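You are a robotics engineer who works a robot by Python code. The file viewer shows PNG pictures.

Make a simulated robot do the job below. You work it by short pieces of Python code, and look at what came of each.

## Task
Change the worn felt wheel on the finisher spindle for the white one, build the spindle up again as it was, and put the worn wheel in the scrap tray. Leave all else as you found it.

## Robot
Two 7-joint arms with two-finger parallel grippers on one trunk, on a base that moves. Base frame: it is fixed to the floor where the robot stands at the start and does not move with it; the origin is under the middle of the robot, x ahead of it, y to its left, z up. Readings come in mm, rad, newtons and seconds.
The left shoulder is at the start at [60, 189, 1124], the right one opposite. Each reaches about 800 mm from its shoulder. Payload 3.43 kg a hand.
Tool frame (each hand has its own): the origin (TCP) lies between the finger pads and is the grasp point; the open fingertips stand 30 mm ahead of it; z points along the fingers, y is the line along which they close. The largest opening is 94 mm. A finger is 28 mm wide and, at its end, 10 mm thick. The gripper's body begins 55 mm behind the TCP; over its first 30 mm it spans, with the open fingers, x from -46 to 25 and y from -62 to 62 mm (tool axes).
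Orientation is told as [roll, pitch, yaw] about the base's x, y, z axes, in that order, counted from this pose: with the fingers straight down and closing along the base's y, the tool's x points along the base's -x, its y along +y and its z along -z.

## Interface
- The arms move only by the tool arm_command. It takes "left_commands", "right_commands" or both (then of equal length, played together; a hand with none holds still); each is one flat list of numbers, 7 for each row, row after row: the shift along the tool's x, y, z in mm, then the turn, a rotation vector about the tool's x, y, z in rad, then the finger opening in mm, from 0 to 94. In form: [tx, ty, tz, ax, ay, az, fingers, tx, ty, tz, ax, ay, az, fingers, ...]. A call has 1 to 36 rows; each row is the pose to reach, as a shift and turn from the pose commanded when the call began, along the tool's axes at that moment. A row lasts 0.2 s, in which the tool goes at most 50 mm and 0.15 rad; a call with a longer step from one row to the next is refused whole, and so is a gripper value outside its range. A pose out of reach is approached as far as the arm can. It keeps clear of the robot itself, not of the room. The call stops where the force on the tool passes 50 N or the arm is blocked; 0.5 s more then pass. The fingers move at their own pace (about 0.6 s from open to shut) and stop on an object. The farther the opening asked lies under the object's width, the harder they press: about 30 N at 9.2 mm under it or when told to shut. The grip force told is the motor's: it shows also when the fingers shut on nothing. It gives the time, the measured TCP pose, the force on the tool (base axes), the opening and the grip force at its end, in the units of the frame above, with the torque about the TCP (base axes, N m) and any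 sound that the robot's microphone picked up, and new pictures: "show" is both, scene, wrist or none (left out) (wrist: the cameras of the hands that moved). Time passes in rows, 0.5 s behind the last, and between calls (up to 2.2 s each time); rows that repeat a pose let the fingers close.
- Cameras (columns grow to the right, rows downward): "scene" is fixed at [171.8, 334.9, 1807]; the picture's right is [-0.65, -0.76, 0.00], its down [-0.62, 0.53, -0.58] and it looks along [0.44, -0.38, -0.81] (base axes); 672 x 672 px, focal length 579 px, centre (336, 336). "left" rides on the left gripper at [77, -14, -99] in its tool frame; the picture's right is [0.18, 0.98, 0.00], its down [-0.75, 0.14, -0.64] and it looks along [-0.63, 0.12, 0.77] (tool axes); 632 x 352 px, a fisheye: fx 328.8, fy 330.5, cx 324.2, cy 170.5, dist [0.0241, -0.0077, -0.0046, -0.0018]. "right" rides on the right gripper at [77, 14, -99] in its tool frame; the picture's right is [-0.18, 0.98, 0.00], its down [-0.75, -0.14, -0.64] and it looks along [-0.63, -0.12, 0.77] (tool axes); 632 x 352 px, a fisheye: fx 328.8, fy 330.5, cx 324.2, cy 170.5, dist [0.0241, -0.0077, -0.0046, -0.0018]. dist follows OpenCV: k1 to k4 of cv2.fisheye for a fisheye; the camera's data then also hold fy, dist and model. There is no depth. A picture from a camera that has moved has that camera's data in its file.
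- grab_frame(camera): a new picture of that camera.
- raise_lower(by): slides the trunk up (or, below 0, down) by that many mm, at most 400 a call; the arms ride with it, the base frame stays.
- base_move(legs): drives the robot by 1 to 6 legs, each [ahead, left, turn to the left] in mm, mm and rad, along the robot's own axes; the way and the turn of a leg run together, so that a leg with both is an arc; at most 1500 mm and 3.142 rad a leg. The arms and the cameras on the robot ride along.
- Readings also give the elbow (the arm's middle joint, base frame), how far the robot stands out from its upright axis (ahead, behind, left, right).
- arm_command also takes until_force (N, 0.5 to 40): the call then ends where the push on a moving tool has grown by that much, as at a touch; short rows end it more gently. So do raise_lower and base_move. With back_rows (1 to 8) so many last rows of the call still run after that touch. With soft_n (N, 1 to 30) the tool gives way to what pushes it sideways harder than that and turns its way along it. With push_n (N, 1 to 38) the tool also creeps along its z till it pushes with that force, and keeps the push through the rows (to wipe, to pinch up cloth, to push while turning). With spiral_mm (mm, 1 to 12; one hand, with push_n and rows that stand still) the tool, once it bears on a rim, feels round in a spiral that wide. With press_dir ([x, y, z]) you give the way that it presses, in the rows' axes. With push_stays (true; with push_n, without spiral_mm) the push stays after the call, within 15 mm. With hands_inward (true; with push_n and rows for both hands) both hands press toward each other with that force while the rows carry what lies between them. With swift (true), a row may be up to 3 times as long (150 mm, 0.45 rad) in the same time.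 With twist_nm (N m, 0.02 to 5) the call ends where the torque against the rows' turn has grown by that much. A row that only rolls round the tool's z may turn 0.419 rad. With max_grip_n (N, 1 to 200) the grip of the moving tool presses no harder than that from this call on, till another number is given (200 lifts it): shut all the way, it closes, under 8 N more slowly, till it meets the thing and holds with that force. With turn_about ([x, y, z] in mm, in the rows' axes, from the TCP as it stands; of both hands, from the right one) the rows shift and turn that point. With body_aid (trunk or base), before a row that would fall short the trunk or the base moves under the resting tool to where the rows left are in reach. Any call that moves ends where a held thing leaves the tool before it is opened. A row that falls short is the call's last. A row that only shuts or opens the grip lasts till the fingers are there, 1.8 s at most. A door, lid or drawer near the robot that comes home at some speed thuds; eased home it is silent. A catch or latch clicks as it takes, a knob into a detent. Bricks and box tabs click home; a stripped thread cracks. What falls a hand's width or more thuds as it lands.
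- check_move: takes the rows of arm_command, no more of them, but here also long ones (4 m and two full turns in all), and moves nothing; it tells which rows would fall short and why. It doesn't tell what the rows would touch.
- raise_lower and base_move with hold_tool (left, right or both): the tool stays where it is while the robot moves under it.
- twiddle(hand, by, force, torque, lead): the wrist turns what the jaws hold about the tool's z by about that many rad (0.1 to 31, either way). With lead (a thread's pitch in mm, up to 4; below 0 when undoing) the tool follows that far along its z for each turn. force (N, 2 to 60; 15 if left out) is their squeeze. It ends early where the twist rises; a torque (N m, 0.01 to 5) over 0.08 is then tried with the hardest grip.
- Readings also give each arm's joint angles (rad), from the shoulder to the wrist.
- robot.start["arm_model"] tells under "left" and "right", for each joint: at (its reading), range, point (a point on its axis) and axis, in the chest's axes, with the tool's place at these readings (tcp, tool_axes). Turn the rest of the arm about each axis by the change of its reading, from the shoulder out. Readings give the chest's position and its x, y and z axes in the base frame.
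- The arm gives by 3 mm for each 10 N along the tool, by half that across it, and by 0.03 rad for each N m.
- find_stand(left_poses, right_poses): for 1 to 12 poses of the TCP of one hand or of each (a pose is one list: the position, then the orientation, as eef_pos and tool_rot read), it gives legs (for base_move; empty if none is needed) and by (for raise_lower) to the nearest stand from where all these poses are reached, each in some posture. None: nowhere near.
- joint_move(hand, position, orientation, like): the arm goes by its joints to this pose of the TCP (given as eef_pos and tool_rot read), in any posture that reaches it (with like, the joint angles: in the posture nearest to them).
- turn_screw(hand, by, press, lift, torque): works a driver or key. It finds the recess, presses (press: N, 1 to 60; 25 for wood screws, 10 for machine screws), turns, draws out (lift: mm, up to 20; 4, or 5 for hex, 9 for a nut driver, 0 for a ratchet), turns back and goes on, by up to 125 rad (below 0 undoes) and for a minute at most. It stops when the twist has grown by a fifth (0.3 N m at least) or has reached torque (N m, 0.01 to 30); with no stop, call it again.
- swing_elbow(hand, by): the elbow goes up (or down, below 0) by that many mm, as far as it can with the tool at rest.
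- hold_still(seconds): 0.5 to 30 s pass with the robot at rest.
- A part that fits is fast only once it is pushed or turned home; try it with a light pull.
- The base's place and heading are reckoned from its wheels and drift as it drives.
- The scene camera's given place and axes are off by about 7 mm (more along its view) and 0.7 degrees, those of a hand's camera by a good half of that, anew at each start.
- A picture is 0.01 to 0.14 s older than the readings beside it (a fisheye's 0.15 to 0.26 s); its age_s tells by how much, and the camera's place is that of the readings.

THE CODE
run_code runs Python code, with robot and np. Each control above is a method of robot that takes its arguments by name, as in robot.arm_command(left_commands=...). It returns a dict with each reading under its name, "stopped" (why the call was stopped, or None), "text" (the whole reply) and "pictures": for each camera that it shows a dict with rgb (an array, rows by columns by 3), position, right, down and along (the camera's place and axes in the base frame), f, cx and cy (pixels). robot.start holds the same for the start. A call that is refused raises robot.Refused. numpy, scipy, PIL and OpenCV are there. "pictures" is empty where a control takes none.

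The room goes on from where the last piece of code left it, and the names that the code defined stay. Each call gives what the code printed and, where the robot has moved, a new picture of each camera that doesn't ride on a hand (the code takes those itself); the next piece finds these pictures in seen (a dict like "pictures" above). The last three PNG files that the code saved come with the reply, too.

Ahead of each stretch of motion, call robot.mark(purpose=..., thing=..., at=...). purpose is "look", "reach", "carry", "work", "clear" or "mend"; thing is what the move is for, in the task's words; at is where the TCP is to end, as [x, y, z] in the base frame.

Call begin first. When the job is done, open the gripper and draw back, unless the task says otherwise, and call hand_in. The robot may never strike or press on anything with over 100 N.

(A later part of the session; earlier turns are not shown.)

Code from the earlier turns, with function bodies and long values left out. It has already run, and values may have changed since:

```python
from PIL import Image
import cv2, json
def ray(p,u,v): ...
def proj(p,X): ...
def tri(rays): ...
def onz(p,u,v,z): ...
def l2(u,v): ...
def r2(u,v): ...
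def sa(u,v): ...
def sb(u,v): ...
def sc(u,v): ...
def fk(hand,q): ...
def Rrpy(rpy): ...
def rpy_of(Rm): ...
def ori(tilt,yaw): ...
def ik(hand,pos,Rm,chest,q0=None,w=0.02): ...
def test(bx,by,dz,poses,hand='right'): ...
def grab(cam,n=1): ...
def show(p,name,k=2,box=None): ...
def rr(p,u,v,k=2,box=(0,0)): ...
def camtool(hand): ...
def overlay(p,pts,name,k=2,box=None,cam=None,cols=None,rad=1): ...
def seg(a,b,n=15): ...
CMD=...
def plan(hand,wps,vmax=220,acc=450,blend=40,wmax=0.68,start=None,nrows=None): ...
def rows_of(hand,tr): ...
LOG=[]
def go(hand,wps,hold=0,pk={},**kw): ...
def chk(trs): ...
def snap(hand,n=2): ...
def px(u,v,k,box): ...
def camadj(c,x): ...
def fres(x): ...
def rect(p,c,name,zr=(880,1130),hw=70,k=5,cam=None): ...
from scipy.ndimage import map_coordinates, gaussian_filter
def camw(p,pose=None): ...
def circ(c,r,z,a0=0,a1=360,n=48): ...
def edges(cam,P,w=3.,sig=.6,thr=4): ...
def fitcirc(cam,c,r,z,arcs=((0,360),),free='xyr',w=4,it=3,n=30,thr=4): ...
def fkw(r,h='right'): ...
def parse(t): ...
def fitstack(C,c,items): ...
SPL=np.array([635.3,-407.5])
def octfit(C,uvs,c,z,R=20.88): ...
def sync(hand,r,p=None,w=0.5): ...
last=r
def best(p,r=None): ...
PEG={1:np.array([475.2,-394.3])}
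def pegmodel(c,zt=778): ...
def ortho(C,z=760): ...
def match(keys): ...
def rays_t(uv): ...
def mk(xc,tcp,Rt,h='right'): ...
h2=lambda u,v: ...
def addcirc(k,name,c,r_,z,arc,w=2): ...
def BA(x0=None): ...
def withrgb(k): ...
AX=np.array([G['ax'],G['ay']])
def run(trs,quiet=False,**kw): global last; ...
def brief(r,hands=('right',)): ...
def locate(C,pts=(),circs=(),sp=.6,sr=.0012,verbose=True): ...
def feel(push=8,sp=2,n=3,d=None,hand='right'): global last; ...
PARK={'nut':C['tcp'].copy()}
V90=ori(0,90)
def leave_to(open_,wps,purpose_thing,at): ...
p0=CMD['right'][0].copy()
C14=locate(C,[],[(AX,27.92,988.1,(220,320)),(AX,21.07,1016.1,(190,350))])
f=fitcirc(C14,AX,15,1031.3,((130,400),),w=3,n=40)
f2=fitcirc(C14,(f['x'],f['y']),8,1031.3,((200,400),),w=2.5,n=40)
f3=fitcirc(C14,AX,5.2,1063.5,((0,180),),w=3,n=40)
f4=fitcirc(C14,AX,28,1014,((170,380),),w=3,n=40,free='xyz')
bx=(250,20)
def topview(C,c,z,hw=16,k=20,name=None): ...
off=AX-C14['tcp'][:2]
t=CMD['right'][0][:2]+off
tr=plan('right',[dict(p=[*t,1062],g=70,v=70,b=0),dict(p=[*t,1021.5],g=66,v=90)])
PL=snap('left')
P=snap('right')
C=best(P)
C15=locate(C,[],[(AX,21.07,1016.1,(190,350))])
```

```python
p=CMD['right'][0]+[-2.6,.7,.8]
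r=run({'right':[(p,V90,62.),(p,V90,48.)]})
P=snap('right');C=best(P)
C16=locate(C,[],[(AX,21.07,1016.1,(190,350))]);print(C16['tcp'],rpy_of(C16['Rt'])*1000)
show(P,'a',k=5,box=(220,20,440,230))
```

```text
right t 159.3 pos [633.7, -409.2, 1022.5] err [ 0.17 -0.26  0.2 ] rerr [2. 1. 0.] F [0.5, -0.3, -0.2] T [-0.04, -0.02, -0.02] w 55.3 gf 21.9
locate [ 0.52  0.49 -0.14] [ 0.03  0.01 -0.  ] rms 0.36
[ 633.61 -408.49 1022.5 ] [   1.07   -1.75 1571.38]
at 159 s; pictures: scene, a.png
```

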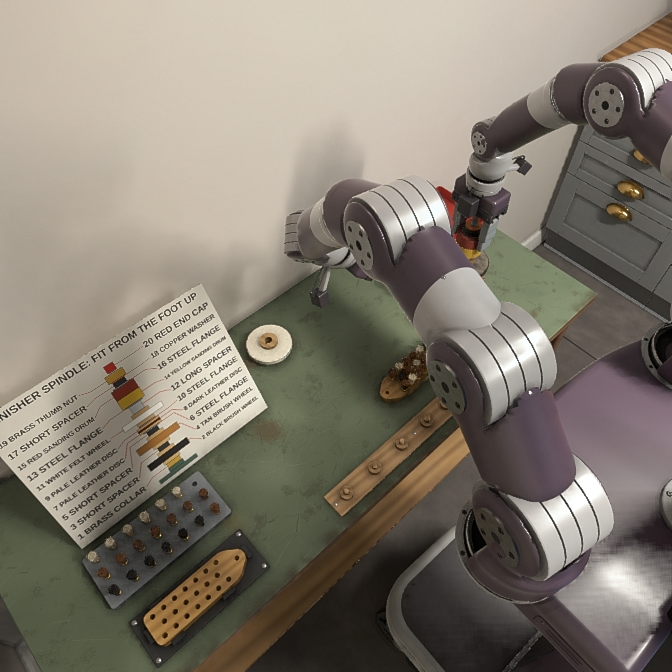

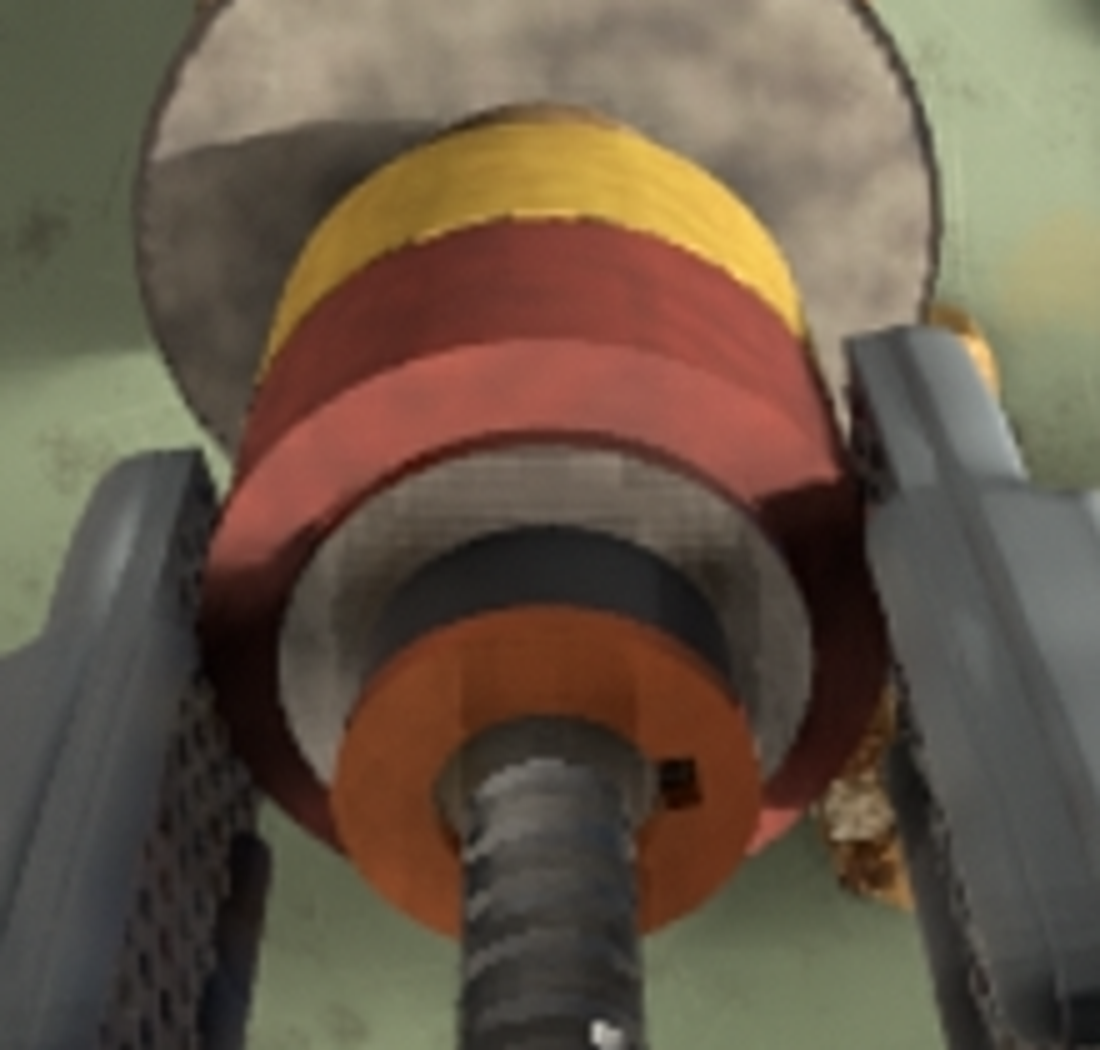

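```python
RED_B=C16['Rt'].T@(np.array([*AX,988.1])-C16['tcp']);print(RED_B)
robot.mark(purpose='carry',thing='red sanding drum with flange, short spacer and copper washer',at=[*AX,1113])
p=CMD['right'][0].copy()
r=go('right',[dict(p=p+[0,0,91],v=40)],pk=dict(acc=150))
PL=snap('left');P=snap('right');C17=best(P)
_=rect(PL,SPL,'b',zr=(960,1130),k=6,hw=55);show(P,'a',k=5,box=(220,20,440,230))
```

```text
[-0.3  -0.32 34.4 ]
right t 162.1 pos [632.9, -410.2, 1113.2] err [-0.63 -1.26 -0.1 ] rerr [2. 3. 0.] F [0.4, -0.4, -1.2] T [0.02, 0.01, 0.02] w 55.3 gf 22.2
at 162 s; pictures: scene, b.png, a.png
```

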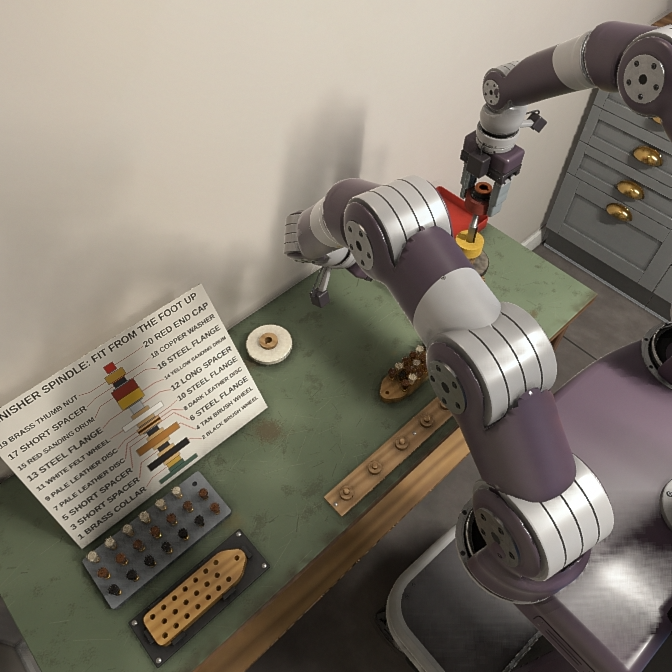

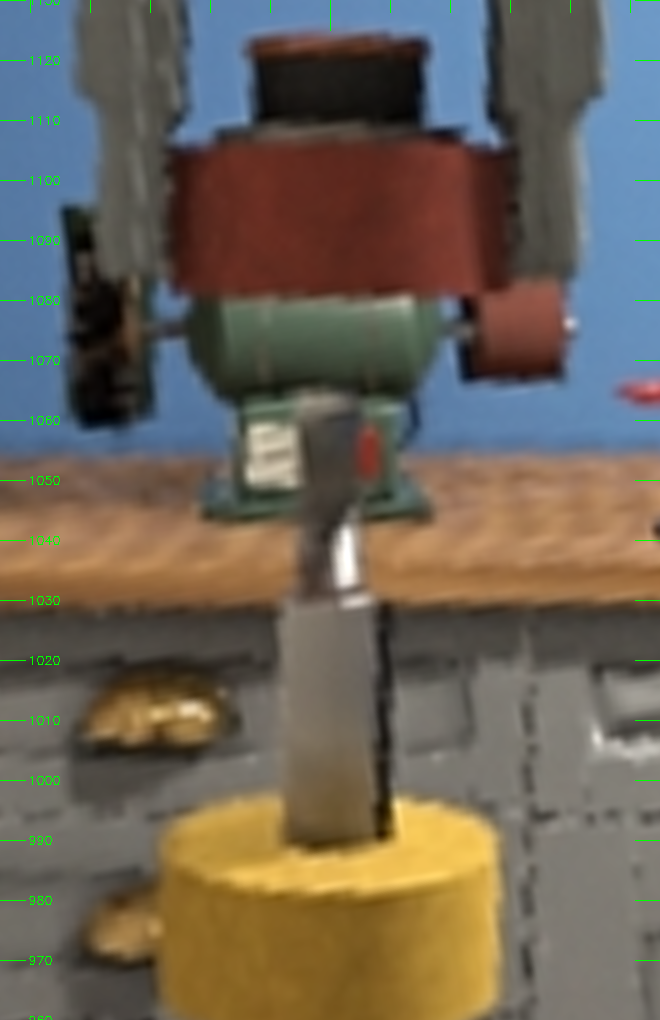

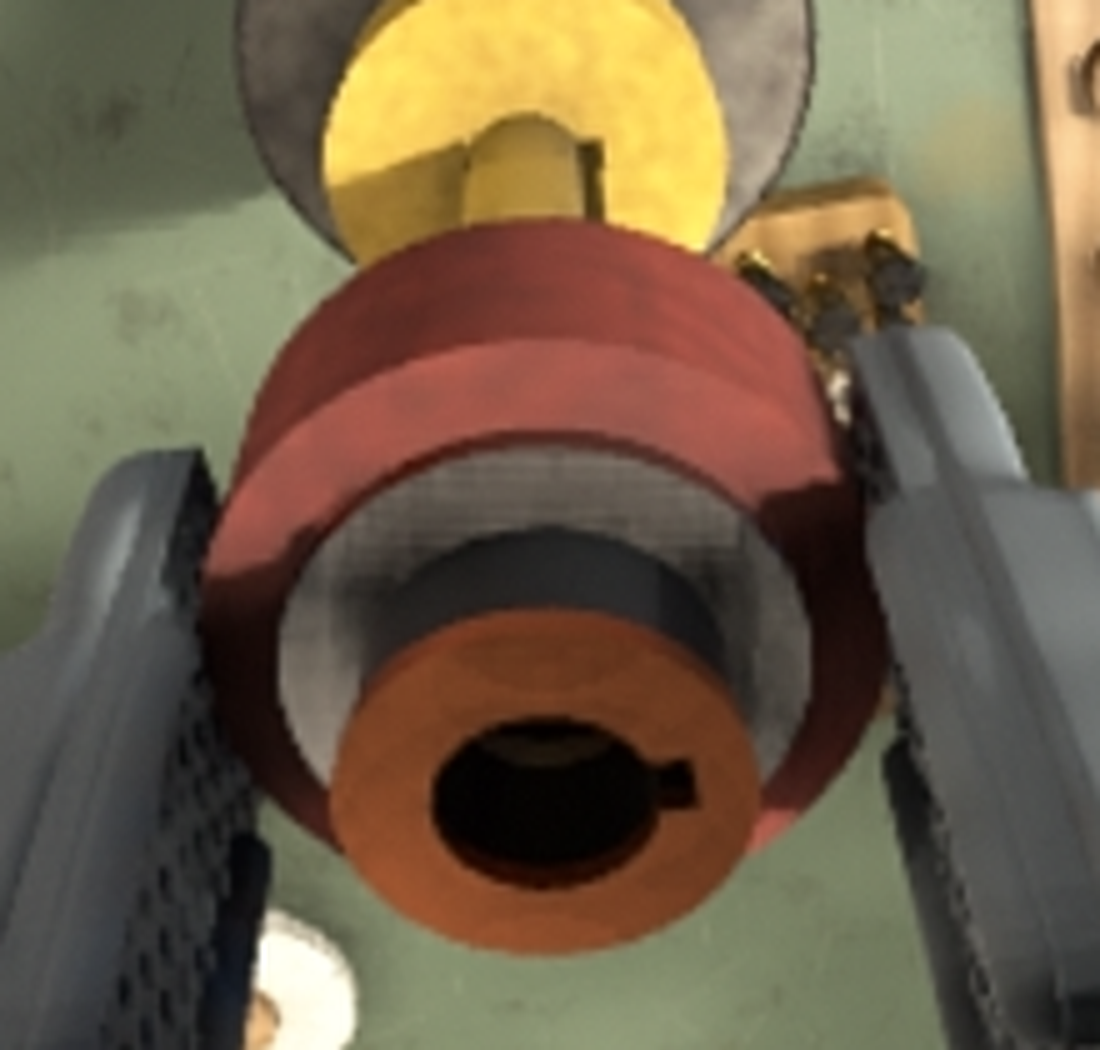

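```python
robot.mark(purpose='carry',thing='red sanding drum with flange, short spacer and copper washer',at=[*PEG[2],810])
tgt=PEG[2]-(V90@RED_B)[:2]
tr=plan('right',[dict(p=[*tgt,1113],b=110),dict(p=[*tgt,826])],vmax=130,acc=160);print(len(tr))
r=run({'right':tr})
P=snap('right');C18=best(P);print(C18['tcp'],C18['tcp']+C18['Rt']@RED_B,PEG[2])
show(P,'a',k=5,box=(220,20,440,230))
```

```text
21
right t 166.8 pos [476.3, -334.4, 826.0] err [ 0.97 -1.2   0.  ] rerr [2. 1. 0.] F [0.0, -0.4, -1.3] T [-0.02, -0.02, 0.05] w 55.3 gf 21.3
[ 474.79 -333.81  826.35] [ 475.09 -333.46  791.95] [ 475.65 -332.9 ]
at 167 s; pictures: scene, a.png
```

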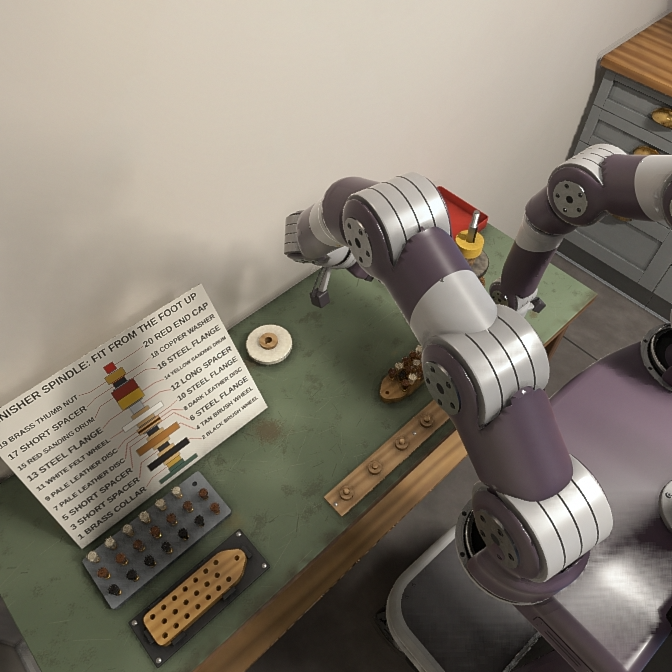

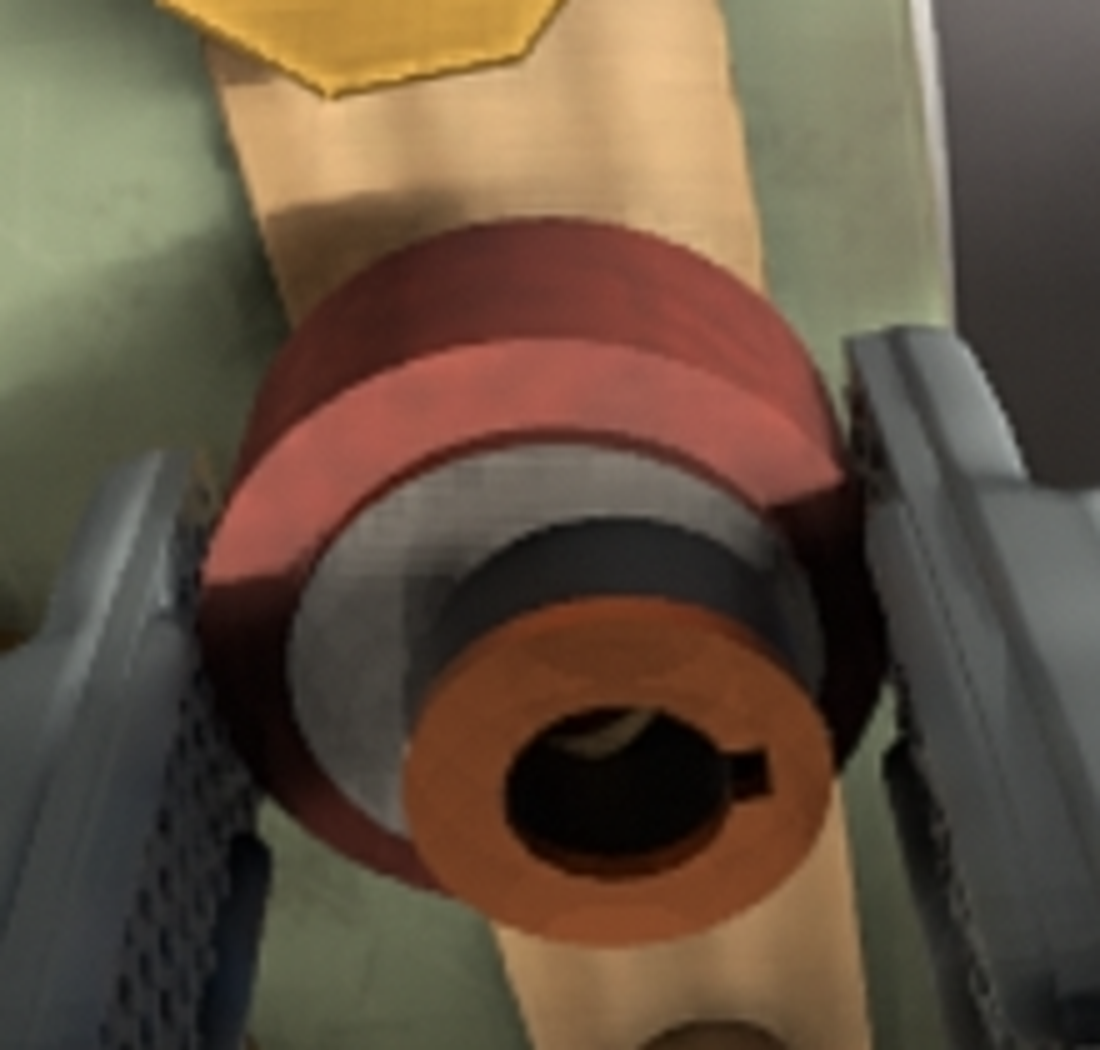

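```python
p=CMD['right'][0].copy()
r=go('right',[dict(p=[p[0]+.2,p[1]+.5,813],v=15,b=0),dict(p=[p[0]+.2,p[1]+.5,805],v=8)],until_force=3,pk=dict(acc=60))
P=snap('right',3);C19=best(P);print(C19['tcp'],C19['tcp']+C19['Rt']@RED_B,last['right_joint angles'],parse(LOG[-2])['right_joint angles'],parse(LOG[-3])['right_joint angles'])
def riders(C,zb,g=None):
    o={}
    c0=(C['tcp']+C['Rt']@RED_B)[:2] if g is None else g['drum']
    o['drum']=fitcirc(C,c0,28,zb+25,((215,325),),free='xy',w=4)
    o['flange']=fitcirc(C,c0 if g is None else g['flange'],21,zb+27,((200,360),),free='xy',w=5)
    return o
for CC in (C17,C19):
    zb=(CC['tcp']+CC['Rt']@RED_B)[2];o=riders(CC,zb);d=np.array([o['drum']['x'],o['drum']['y']])
    w=fitcirc(CC,d+([-5,0] if CC is C19 else [0,0]),15.2,zb+41,((0,360),),free='xyr',w=6,it=4,n=50)
    print(o,w,np.array([o['flange']['x'],o['flange']['y']])-d,np.array([w['x'],w['y']])-d)
show(P,'a',k=5,box=(220,20,440,230))
```

```text
right t 169.4 pos [476.2, -331.8, 808.0] err [0.67 0.9  0.  ] rerr [2. 1. 0.] F [0.5, 0.5, -0.5] T [-0.03, 0.01, -0.01] w 55.3 gf 21.5
  > stopped in row 11 (right hand): the force on the tool changed by as much as was asked; the commanded pose now lies on the row's line, as far along as the tool got
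[ 475.45 -332.27  808.16] [ 475.75 -331.9   773.76] [0.037, 0.649, 1.332, 1.077, -0.014, 0.08, -1.593] [0.042, 0.607, 1.274, 1.189, -0.01, 0.068, -1.6] [0.194, 0.422, 0.545, 1.274, 0.0, 0.901, -1.765]
{'drum': {'x': 632.47, 'y': -409.36, 'r': 28.0, 'z': 1104.29, 'rms': 0.28, 'n': 29}, 'flange': {'x': 632.45, 'y': -410.26, 'r': 21.0, 'z': 1106.29, 'rms': 0.4, 'n': 25}} {'x': 632.71, 'y': -408.73, 'r': 16.53, 'z': 1120.29, 'rms': 0.58, 'n': 41} [-0.02 -0.9 ] [0.24 0.63]
{'drum': {'x': 475.76, 'y': -332.03, 'r': 28.0, 'z': 798.76, 'rms': 0.19, 'n': 30}, 'flange': {'x': 475.14, 'y': -331.42, 'r': 21.0, 'z': 800.76, 'rms': 0.43, 'n': 29}} {'x': 470.65, 'y': -331.34, 'r': 16.48, 'z': 814.76, 'rms': 0.61, 'n': 35} [-0.62  0.61] [-5.11  0.69]
at 169 s; pictures: scene, a.png
```

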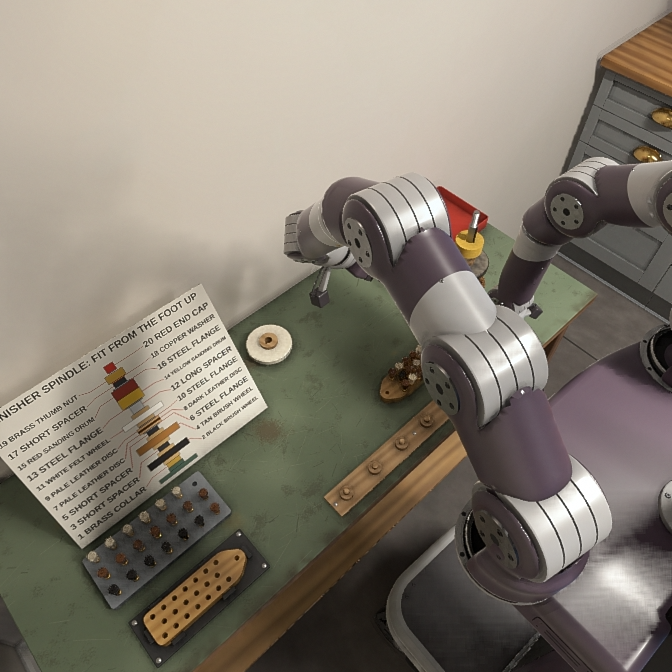

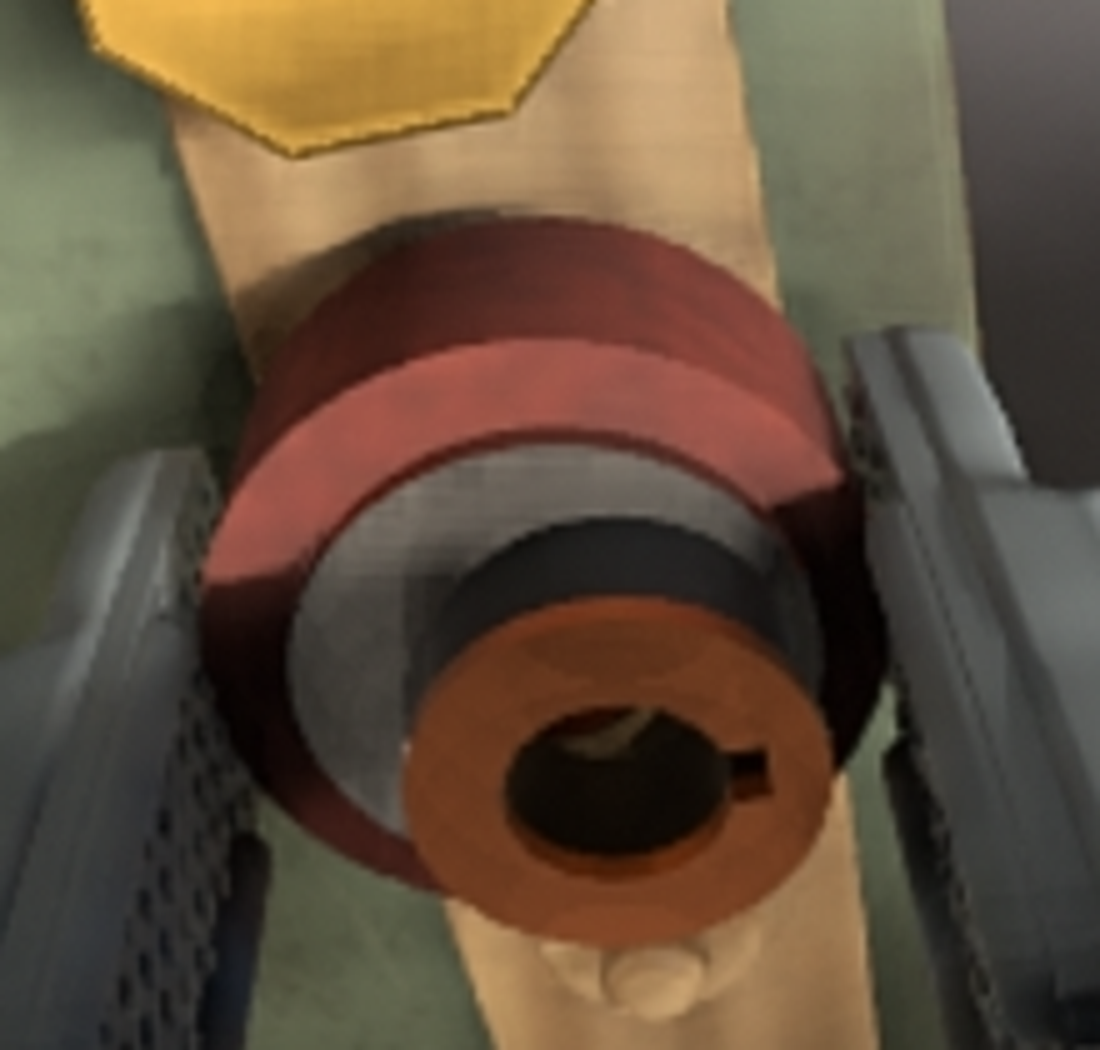

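```python
PARK['red']=C19['tcp'].copy();RED_B[2]=33.2
ZW=816.0
w=fitcirc(C19,(470.65,-331.5),15.5,ZW,((0,180),),free='xyr',w=6,it=4,n=40);w2=fitcirc(C19,(w['x'],w['y']),8,ZW,((200,400),),w=3);w3=fitcirc(C19,(w['x'],w['y']),w['r'],ZW,((0,360),),w=2,n=60)
print(w,w2,w3)
overlay(C19,[circ((w3['x'],w3['y']),w3['r'],ZW),circ((w2['x'],w2['y']),w2['r'],ZW)],'b',k=8,box=(280,110,400,220))
wc=np.array([w3['x'],w3['y']])
robot.mark(purpose='mend',thing='copper washer that slid on the red drum',at=[*wc,842])
p0=CMD['right'][0].copy();t=p0[:2]+wc-C19['tcp'][:2]
tr=[(p0,V90,64.)]
tr+=plan('right',[dict(p=[p0[0],p0[1],836],g=64,v=60,b=3),dict(p=[*t,841.8],g=44,v=30)],start=tr[-1],acc=200)
print([(np.round(a[0],1).tolist(),round(a[2])) for a in tr])
r=run({'right':tr})
P=snap('right',3);C20=best(P);print(C20['tcp'])
show(P,'a',k=5,box=(220,20,440,230))
```

```text
{'x': 470.69, 'y': -331.36, 'r': 15.58, 'z': 816.0, 'rms': 0.35, 'n': 37} {'x': 470.64, 'y': -331.47, 'r': 8.34, 'z': 816.0, 'rms': 0.22, 'n': 30} {'x': 470.62, 'y': -331.48, 'r': 15.64, 'z': 816.0, 'rms': 0.33, 'n': 50}
[([475.5, -332.7, 808.0], 64), ([475.5, -332.7, 811.8], 64), ([475.5, -332.7, 822.4], 64), ([475.5, -332.7, 833.4], 64), ([473.0, -332.3, 839.0], 54), ([470.7, -331.9, 841.8], 44)]
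right t 171.3 pos [469.3, -333.2, 842.5] err [-1.4  -1.29  0.7 ] rerr [ 1. -3. -1.] F [-0.4, -0.1, -0.6] T [-0.04, 0.01, -0.03] w 44.0 gf 0.1
[ 468.79 -332.84  842.05]
at 171 s; pictures: scene, b.png, a.png
```

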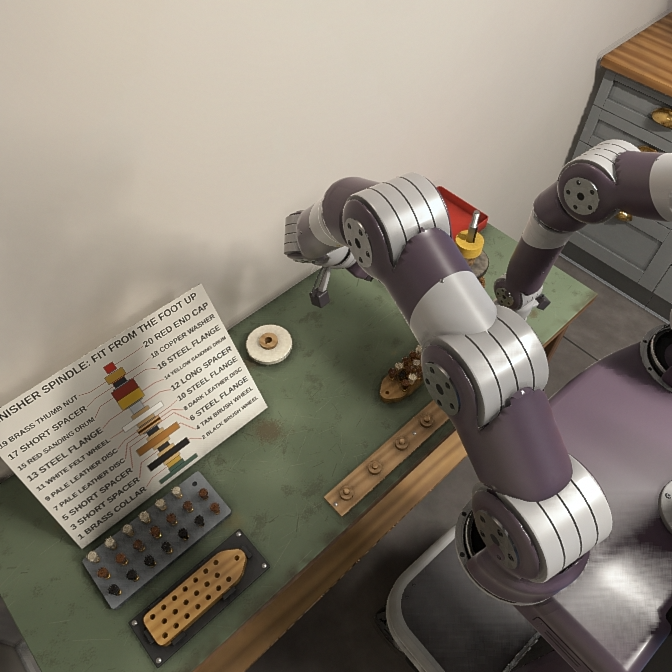

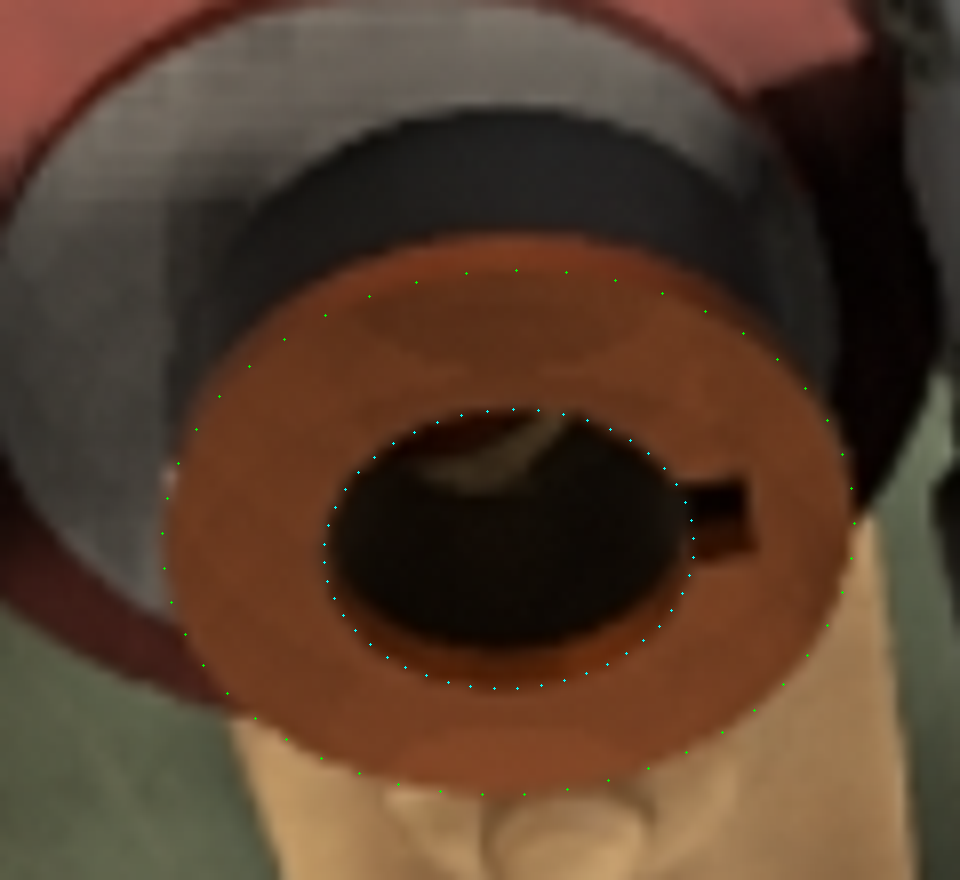

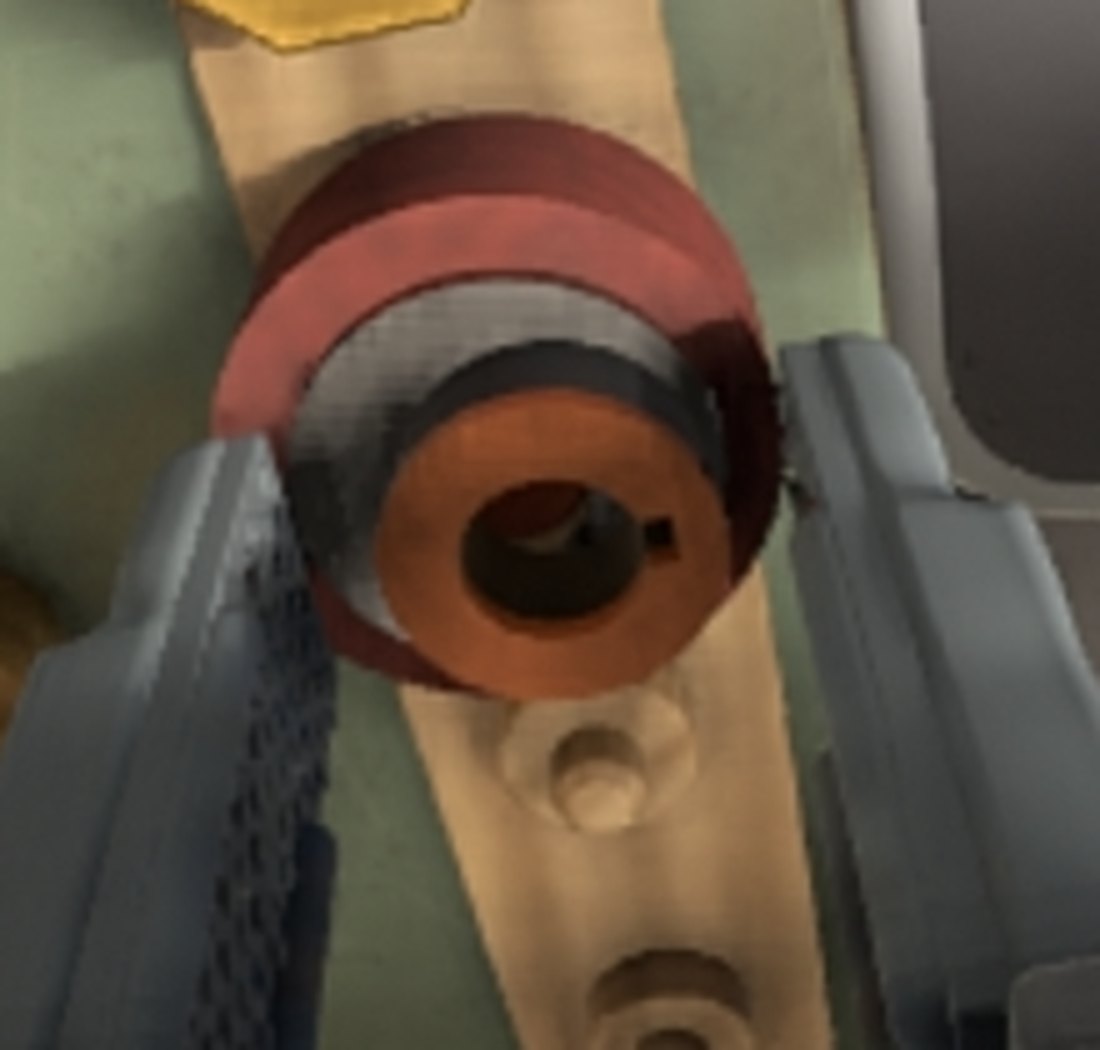

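```python
w=fitcirc(C20,wc,15.62,ZW,((-20,200),),free='xyz',w=4,n=50);w2=fitcirc(C20,(w['x'],w['y']),8.34,w['z'],((190,360),),w=3,free='xy');print(w,w2,C20['tcp'])
dd=fitcirc(C20,(475.7,-332),28,800.2,((200,340),),free='xy',w=3);print('drum',dd)
f3=fitcirc(C20,(473.5,-272.5),5.71,774.9,((200,340),),free='xy',w=4);f4=fitcirc(C20,(471.4,-212),12.9,765,((200,340),),free='xy',w=5);f4b=fitcirc(C20,(f4['x'],f4['y']),12.9,774.9,((200,340),),free='xy',w=3);print(f3,f4,f4b)
off=np.array([w2['x'],w2['y']])-C20['tcp'][:2];print(off,'tips under top',w['z']-(C20['tcp'][2]-30))
```

```text
{'x': 468.52, 'y': -336.68, 'r': 15.62, 'z': 823.89, 'rms': 0.54, 'n': 32} {'x': 467.92, 'y': -335.26, 'r': 8.34, 'z': 823.89, 'rms': 0.37, 'n': 26} [ 468.79 -332.84  842.05]
drum {'x': 473.71, 'y': -332.01, 'r': 28.0, 'z': 800.2, 'rms': 0.14, 'n': 28}
{'x': 472.81, 'y': -272.67, 'r': 5.71, 'z': 774.9, 'rms': 0.09, 'n': 30} {'x': 470.6, 'y': -212.01, 'r': 12.9, 'z': 765.0, 'rms': 0.11, 'n': 30} {'x': 470.64, 'y': -212.08, 'r': 12.9, 'z': 774.9, 'rms': 0.28, 'n': 30}
[-0.87 -2.42] tips under top 11.840141640773936
at 171 s; pictures: none, as the robot has not moved
```

```python
b=(220,20)
X=onz(C20,*px(553,558,5,b),ZW);print(X)
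w2=fitcirc(C20,X[:2],8.34,ZW,((190,360),),w=2.5,free='xy');w=fitcirc(C20,(w2['x'],w2['y']),15.62,ZW,((-20,200),),free='xyr',w=2,n=50);print(w,w2)
overlay(C20,[circ((w['x'],w['y']),w['r'],ZW),circ((w2['x'],w2['y']),w2['r'],ZW),circ((dd['x'],dd['y']),28,800.2),circ((w['x'],w['y']),w['r'],ZW-2.5,190,350)],'b',k=8,box=(255,30,385,190))
for CC,uvs in((C19,[(297,156),(512,110),(92,45)]),(C20,[(285,52),(462,16)])):
    print([onz(CC,*px(u,v,5,b),792.8) for u,v in uvs])
```

```text
[ 468.57 -331.    816.  ]
{'x': 468.64, 'y': -330.87, 'r': 15.86, 'z': 816.0, 'rms': 0.29, 'n': 48} {'x': 468.63, 'y': -330.78, 'r': 8.34, 'z': 816.0, 'rms': 0.24, 'n': 30}
[array([ 485.79, -374.43,  792.8 ]), array([ 470.26, -374.74,  792.8 ]), array([ 497.82, -385.85,  792.8 ])]
[array([ 484.92, -374.25,  792.8 ]), array([ 468.71, -374.25,  792.8 ])]
at 171 s; pictures: b.png
```

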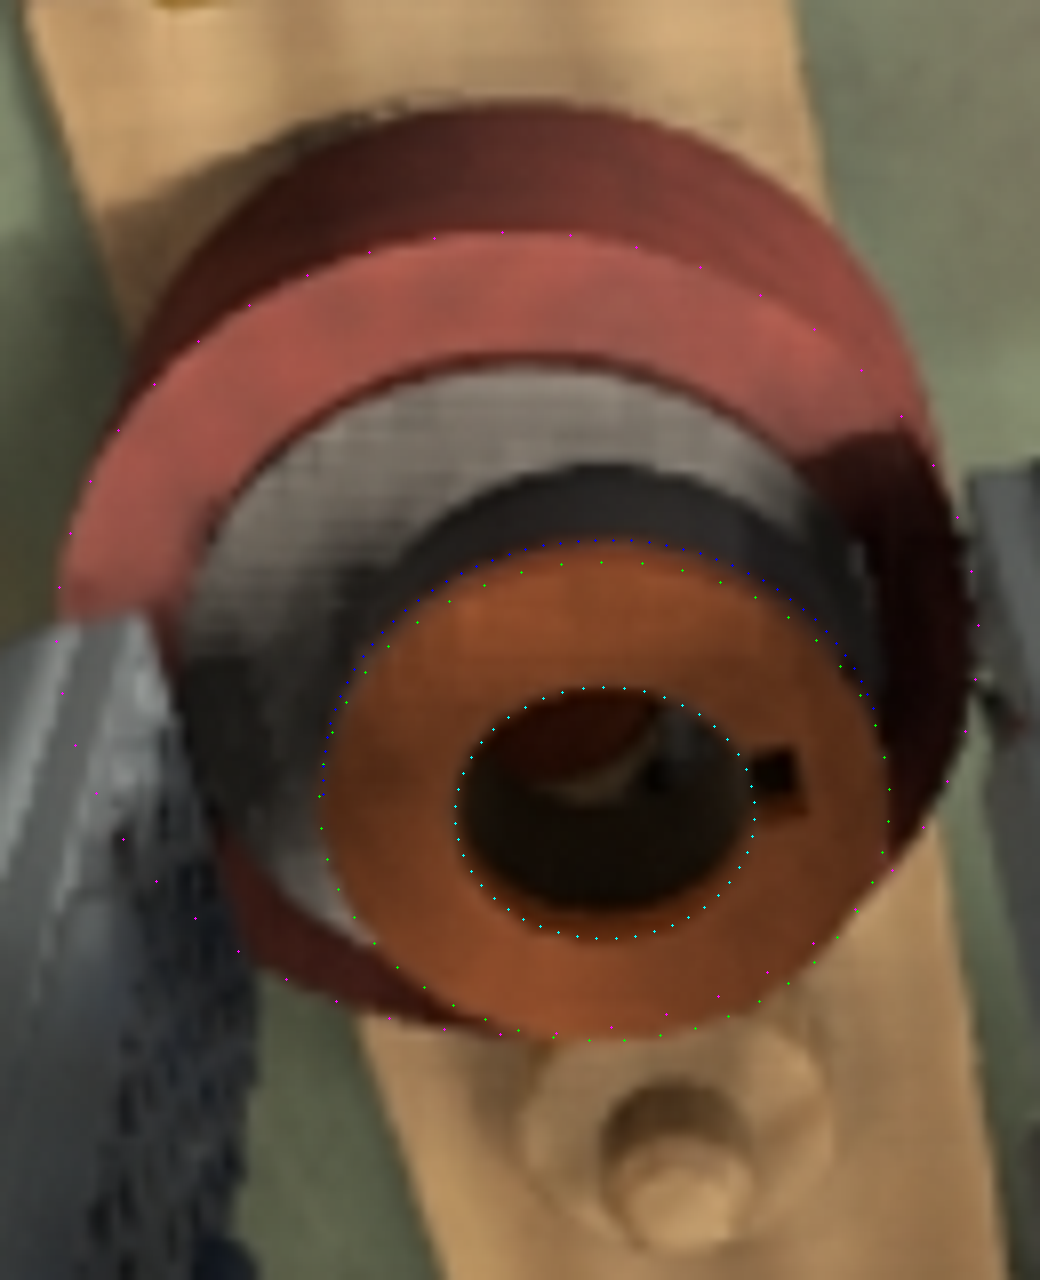

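```python
PEG[3]=np.array([473.45,-272.6]);PEG[4]=np.array([471.3,-212.05])
p=CMD['right'][0]+[0,1.3,-.5]
r=run({'right':[(p,V90,38.),(p,V90,24.)]})
P=snap('right',2);C21=best(P);show(P,'b',k=5,box=(220,20,440,230))
if 29.5<r['right_gripper_width']<33:
    robot.mark(purpose='mend',thing='copper washer',at=[*PEG[3],803])
    r=go('right',[dict(p=p+[0,0,16],v=60,b=8),dict(p=[*PEG[3],p[2]+14],b=25),dict(p=[*PEG[3],822])],pk=dict(vmax=130,acc=300))
    P=snap('right',2);C22=best(P);show(P,'a',k=5,box=(220,20,440,230));print(C22['tcp'])
```

```text
right t 171.9 pos [469.8, -332.2, 841.4] err [-0.9  -1.59  0.1 ] rerr [ 1. -2. -1.] F [-0.7, -0.7, 1.0] T [0.03, -0.02, -0.01] w 30.0 gf 18.2
right t 174.5 pos [475.1, -275.0, 820.2] err [ 1.65 -2.4  -1.8 ] rerr [ 1. -2. -1.] F [0.1, 0.1, -0.4] T [0.0, -0.01, -0.02] w 30.0 gf 18.8
[ 474.1  -274.17  820.57]
at 175 s; pictures: scene, b.png, a.png
```

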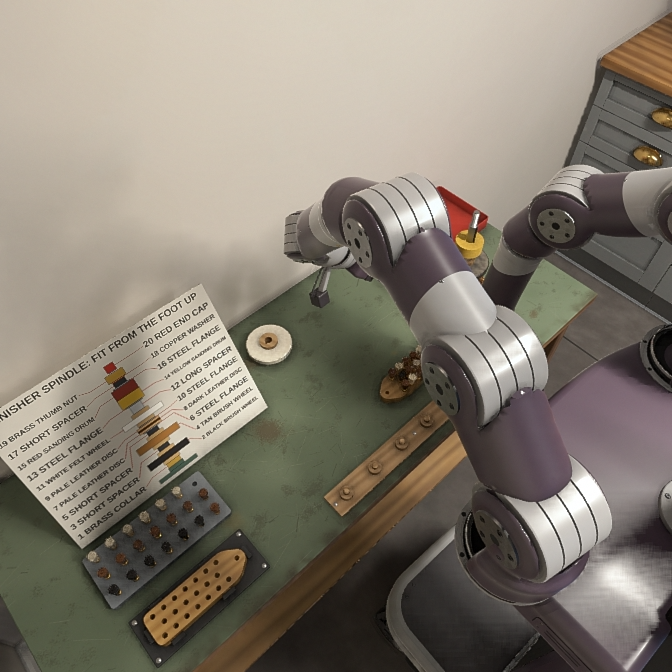

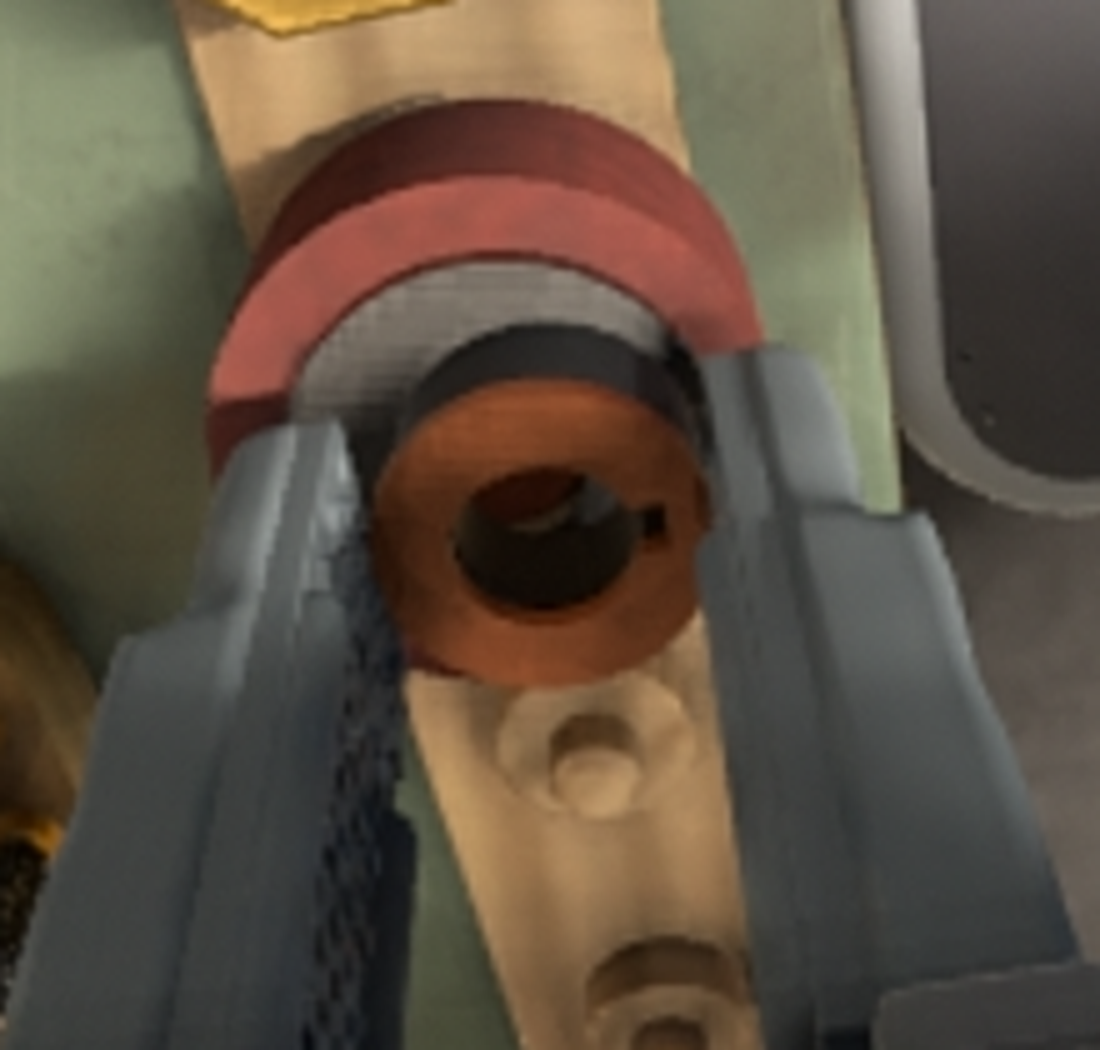

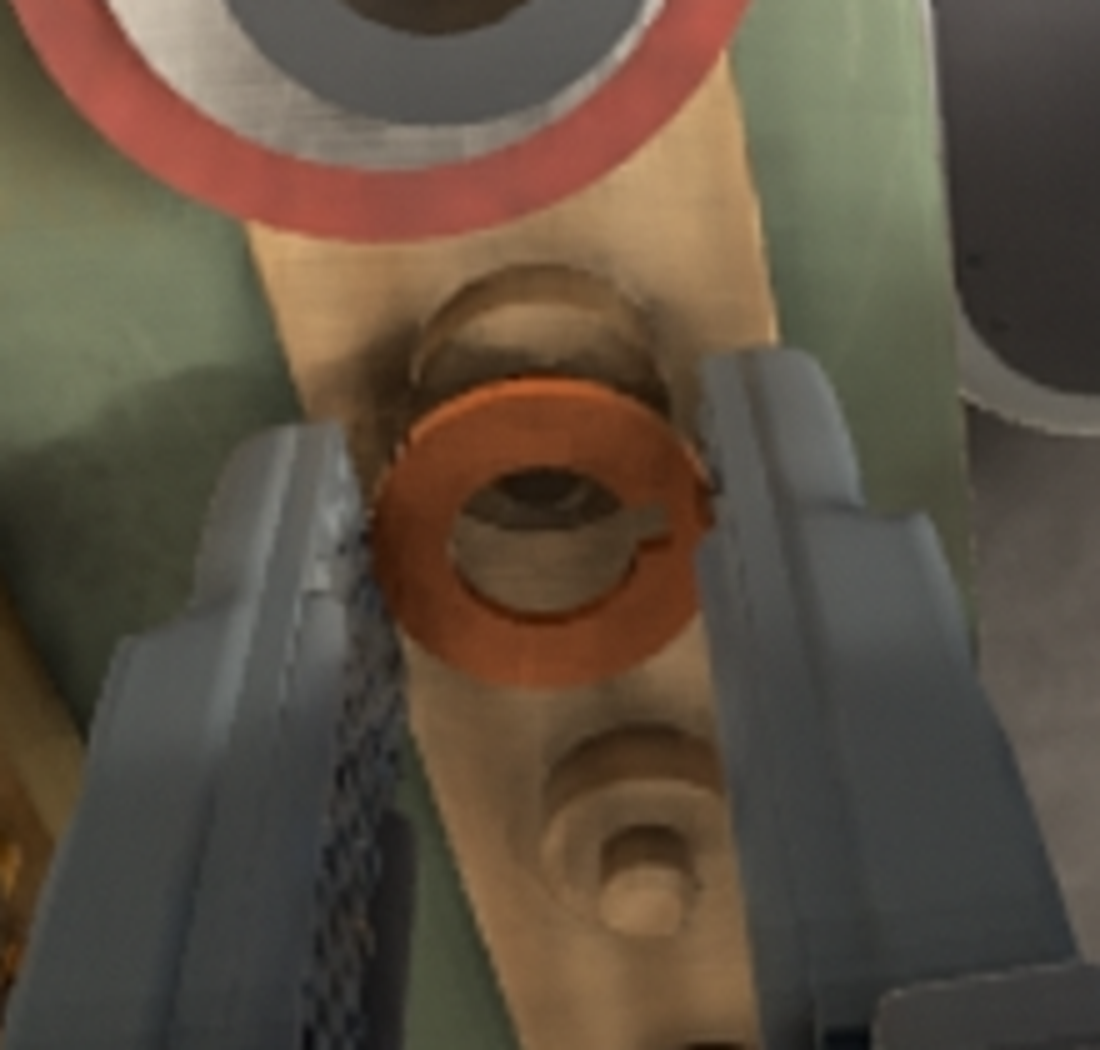

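```python
def held(C,dz,r_,arcs=((0,360),),free='xy',w=3,c0=None):
    c=(C['tcp']+C['Rt']@np.array([0,0,dz]))
    f=fitcirc(C,c[:2] if c0 is None else c0,r_,c[2],arcs,free=free,w=w,n=40);X=np.array([f['x'],f['y'],f['z']]);return X,C['Rt'].T@(X-C['tcp']),f
def pegfit(C,c,arc=(205,335),w=4):
    f=fitcirc(C,c,12.9,765,(arc,),free='xy',w=w);return np.array([f['x'],f['y']]),f['rms']
X,WAS_T,f=held(C22,24.8,8.3,((190,360),));X2,_,f2=held(C22,24.8,15.6,((30,150),));print(X,WAS_T,f,f2)
p3=pegfit(C22,PEG[3]);p4=pegfit(C22,PEG[4],(215,300));print(p3,p4)
overlay(C22,[circ(X,8.3,X[2]),circ(X,15.6,X[2]),circ(p3[0],12.9,765),circ(p3[0],5.7,782)],'b',k=9,box=(280,60,380,170))
```

```text
[ 474.43 -274.27  795.77] [ 0.13 -0.27 24.81] {'x': 474.43, 'y': -274.27, 'r': 8.3, 'z': 795.77, 'rms': 0.3, 'n': 38} {'x': 474.45, 'y': -274.46, 'r': 15.6, 'z': 795.77, 'rms': 0.21, 'n': 39}
(array([ 472.64, -272.74]), 0.67) (array([ 475.09, -217.23]), 0.54)
at 175 s; pictures: b.png
```

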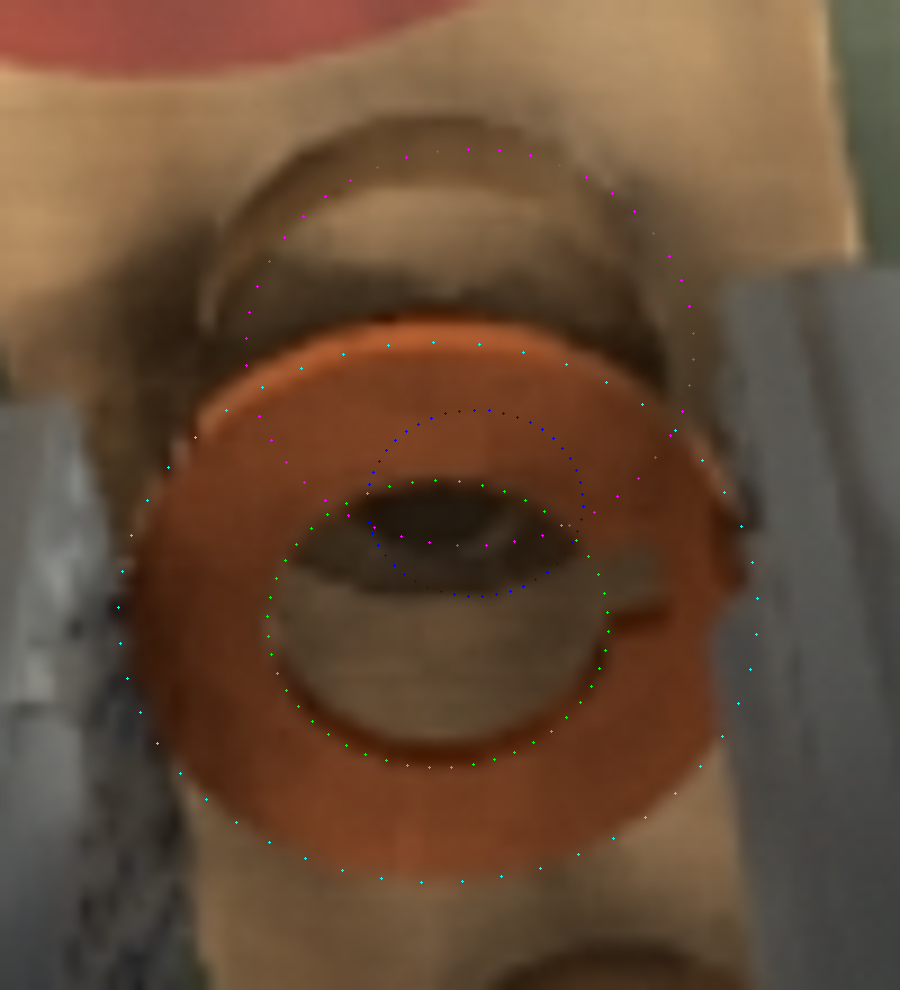

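```python
def search(C,c,circs,rng=5,step=.4):
    img=gaussian_filter(np.log(C['rgb'].astype(float)+25),(.7,.7,0))
    Pp=[circ(c,r_,z,*arc,20) for r_,z,arc in circs]
    nn=[]
    for A in Pp:
        uv=proj(C,A);t=np.gradient(uv,axis=0);t/=np.linalg.norm(t,axis=1)[:,None];nn.append(np.c_[t[:,1],-t[:,0]])
    nn=np.vstack(nn);A=np.vstack(Pp)
    def score(D):
        X=(A[None]+np.c_[D,np.zeros(len(D))][:,None]).reshape(-1,3);uv=proj(C,X);N=np.tile(nn,(len(D),1))
        s=lambda q:np.stack([map_coordinates(img[...,k],[q[:,1],q[:,0]],order=1,mode='nearest') for k in range(3)],1)
        g=np.linalg.norm(s(uv+.6*N)-s(uv-.6*N),axis=1);return np.sqrt(g).reshape(len(D),-1).mean(1)
    g=np.arange(-rng,rng+.01,step);D=np.array([(a,b) for a in g for b in g]);sc_=score(D);d=D[sc_.argmax()]
    g=np.arange(-.5,.51,.05);D=d+np.array([(a,b) for a in g for b in g]);s2=score(D)
    return np.array(c[:2])+D[s2.argmax()],round(float(s2.max()/np.median(sc_)),2)
def pegfit(C,c,arc=(205,335),rng=4): return search(C,c,[(12.9,765,arc),(12.9,774.9,arc)],rng)
p3=pegfit(C22,PEG[3]);p4=search(C22,PEG[4],[(12.9,765,(250,340)),(12.9,774.9,(250,380)),(5.7,774.9,(200,340))]);print(p3,p4,p3[0]-X[:2],p4[0]-p3[0])
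overlay(C22,[circ(X,8.3,X[2]),circ(p3[0],12.9,774.9),circ(p3[0],12.9,765),circ(p3[0],5.7,782),circ(p4[0],12.9,774.9)],'b',k=7,box=(280,60,380,220))
```

```text
(array([ 474.45, -275.3 ]), 1.46) (array([ 472.35, -215.6 ]), 1.85) [ 0.02 -1.03] [-2.1 59.7]
at 175 s; pictures: b.png
```

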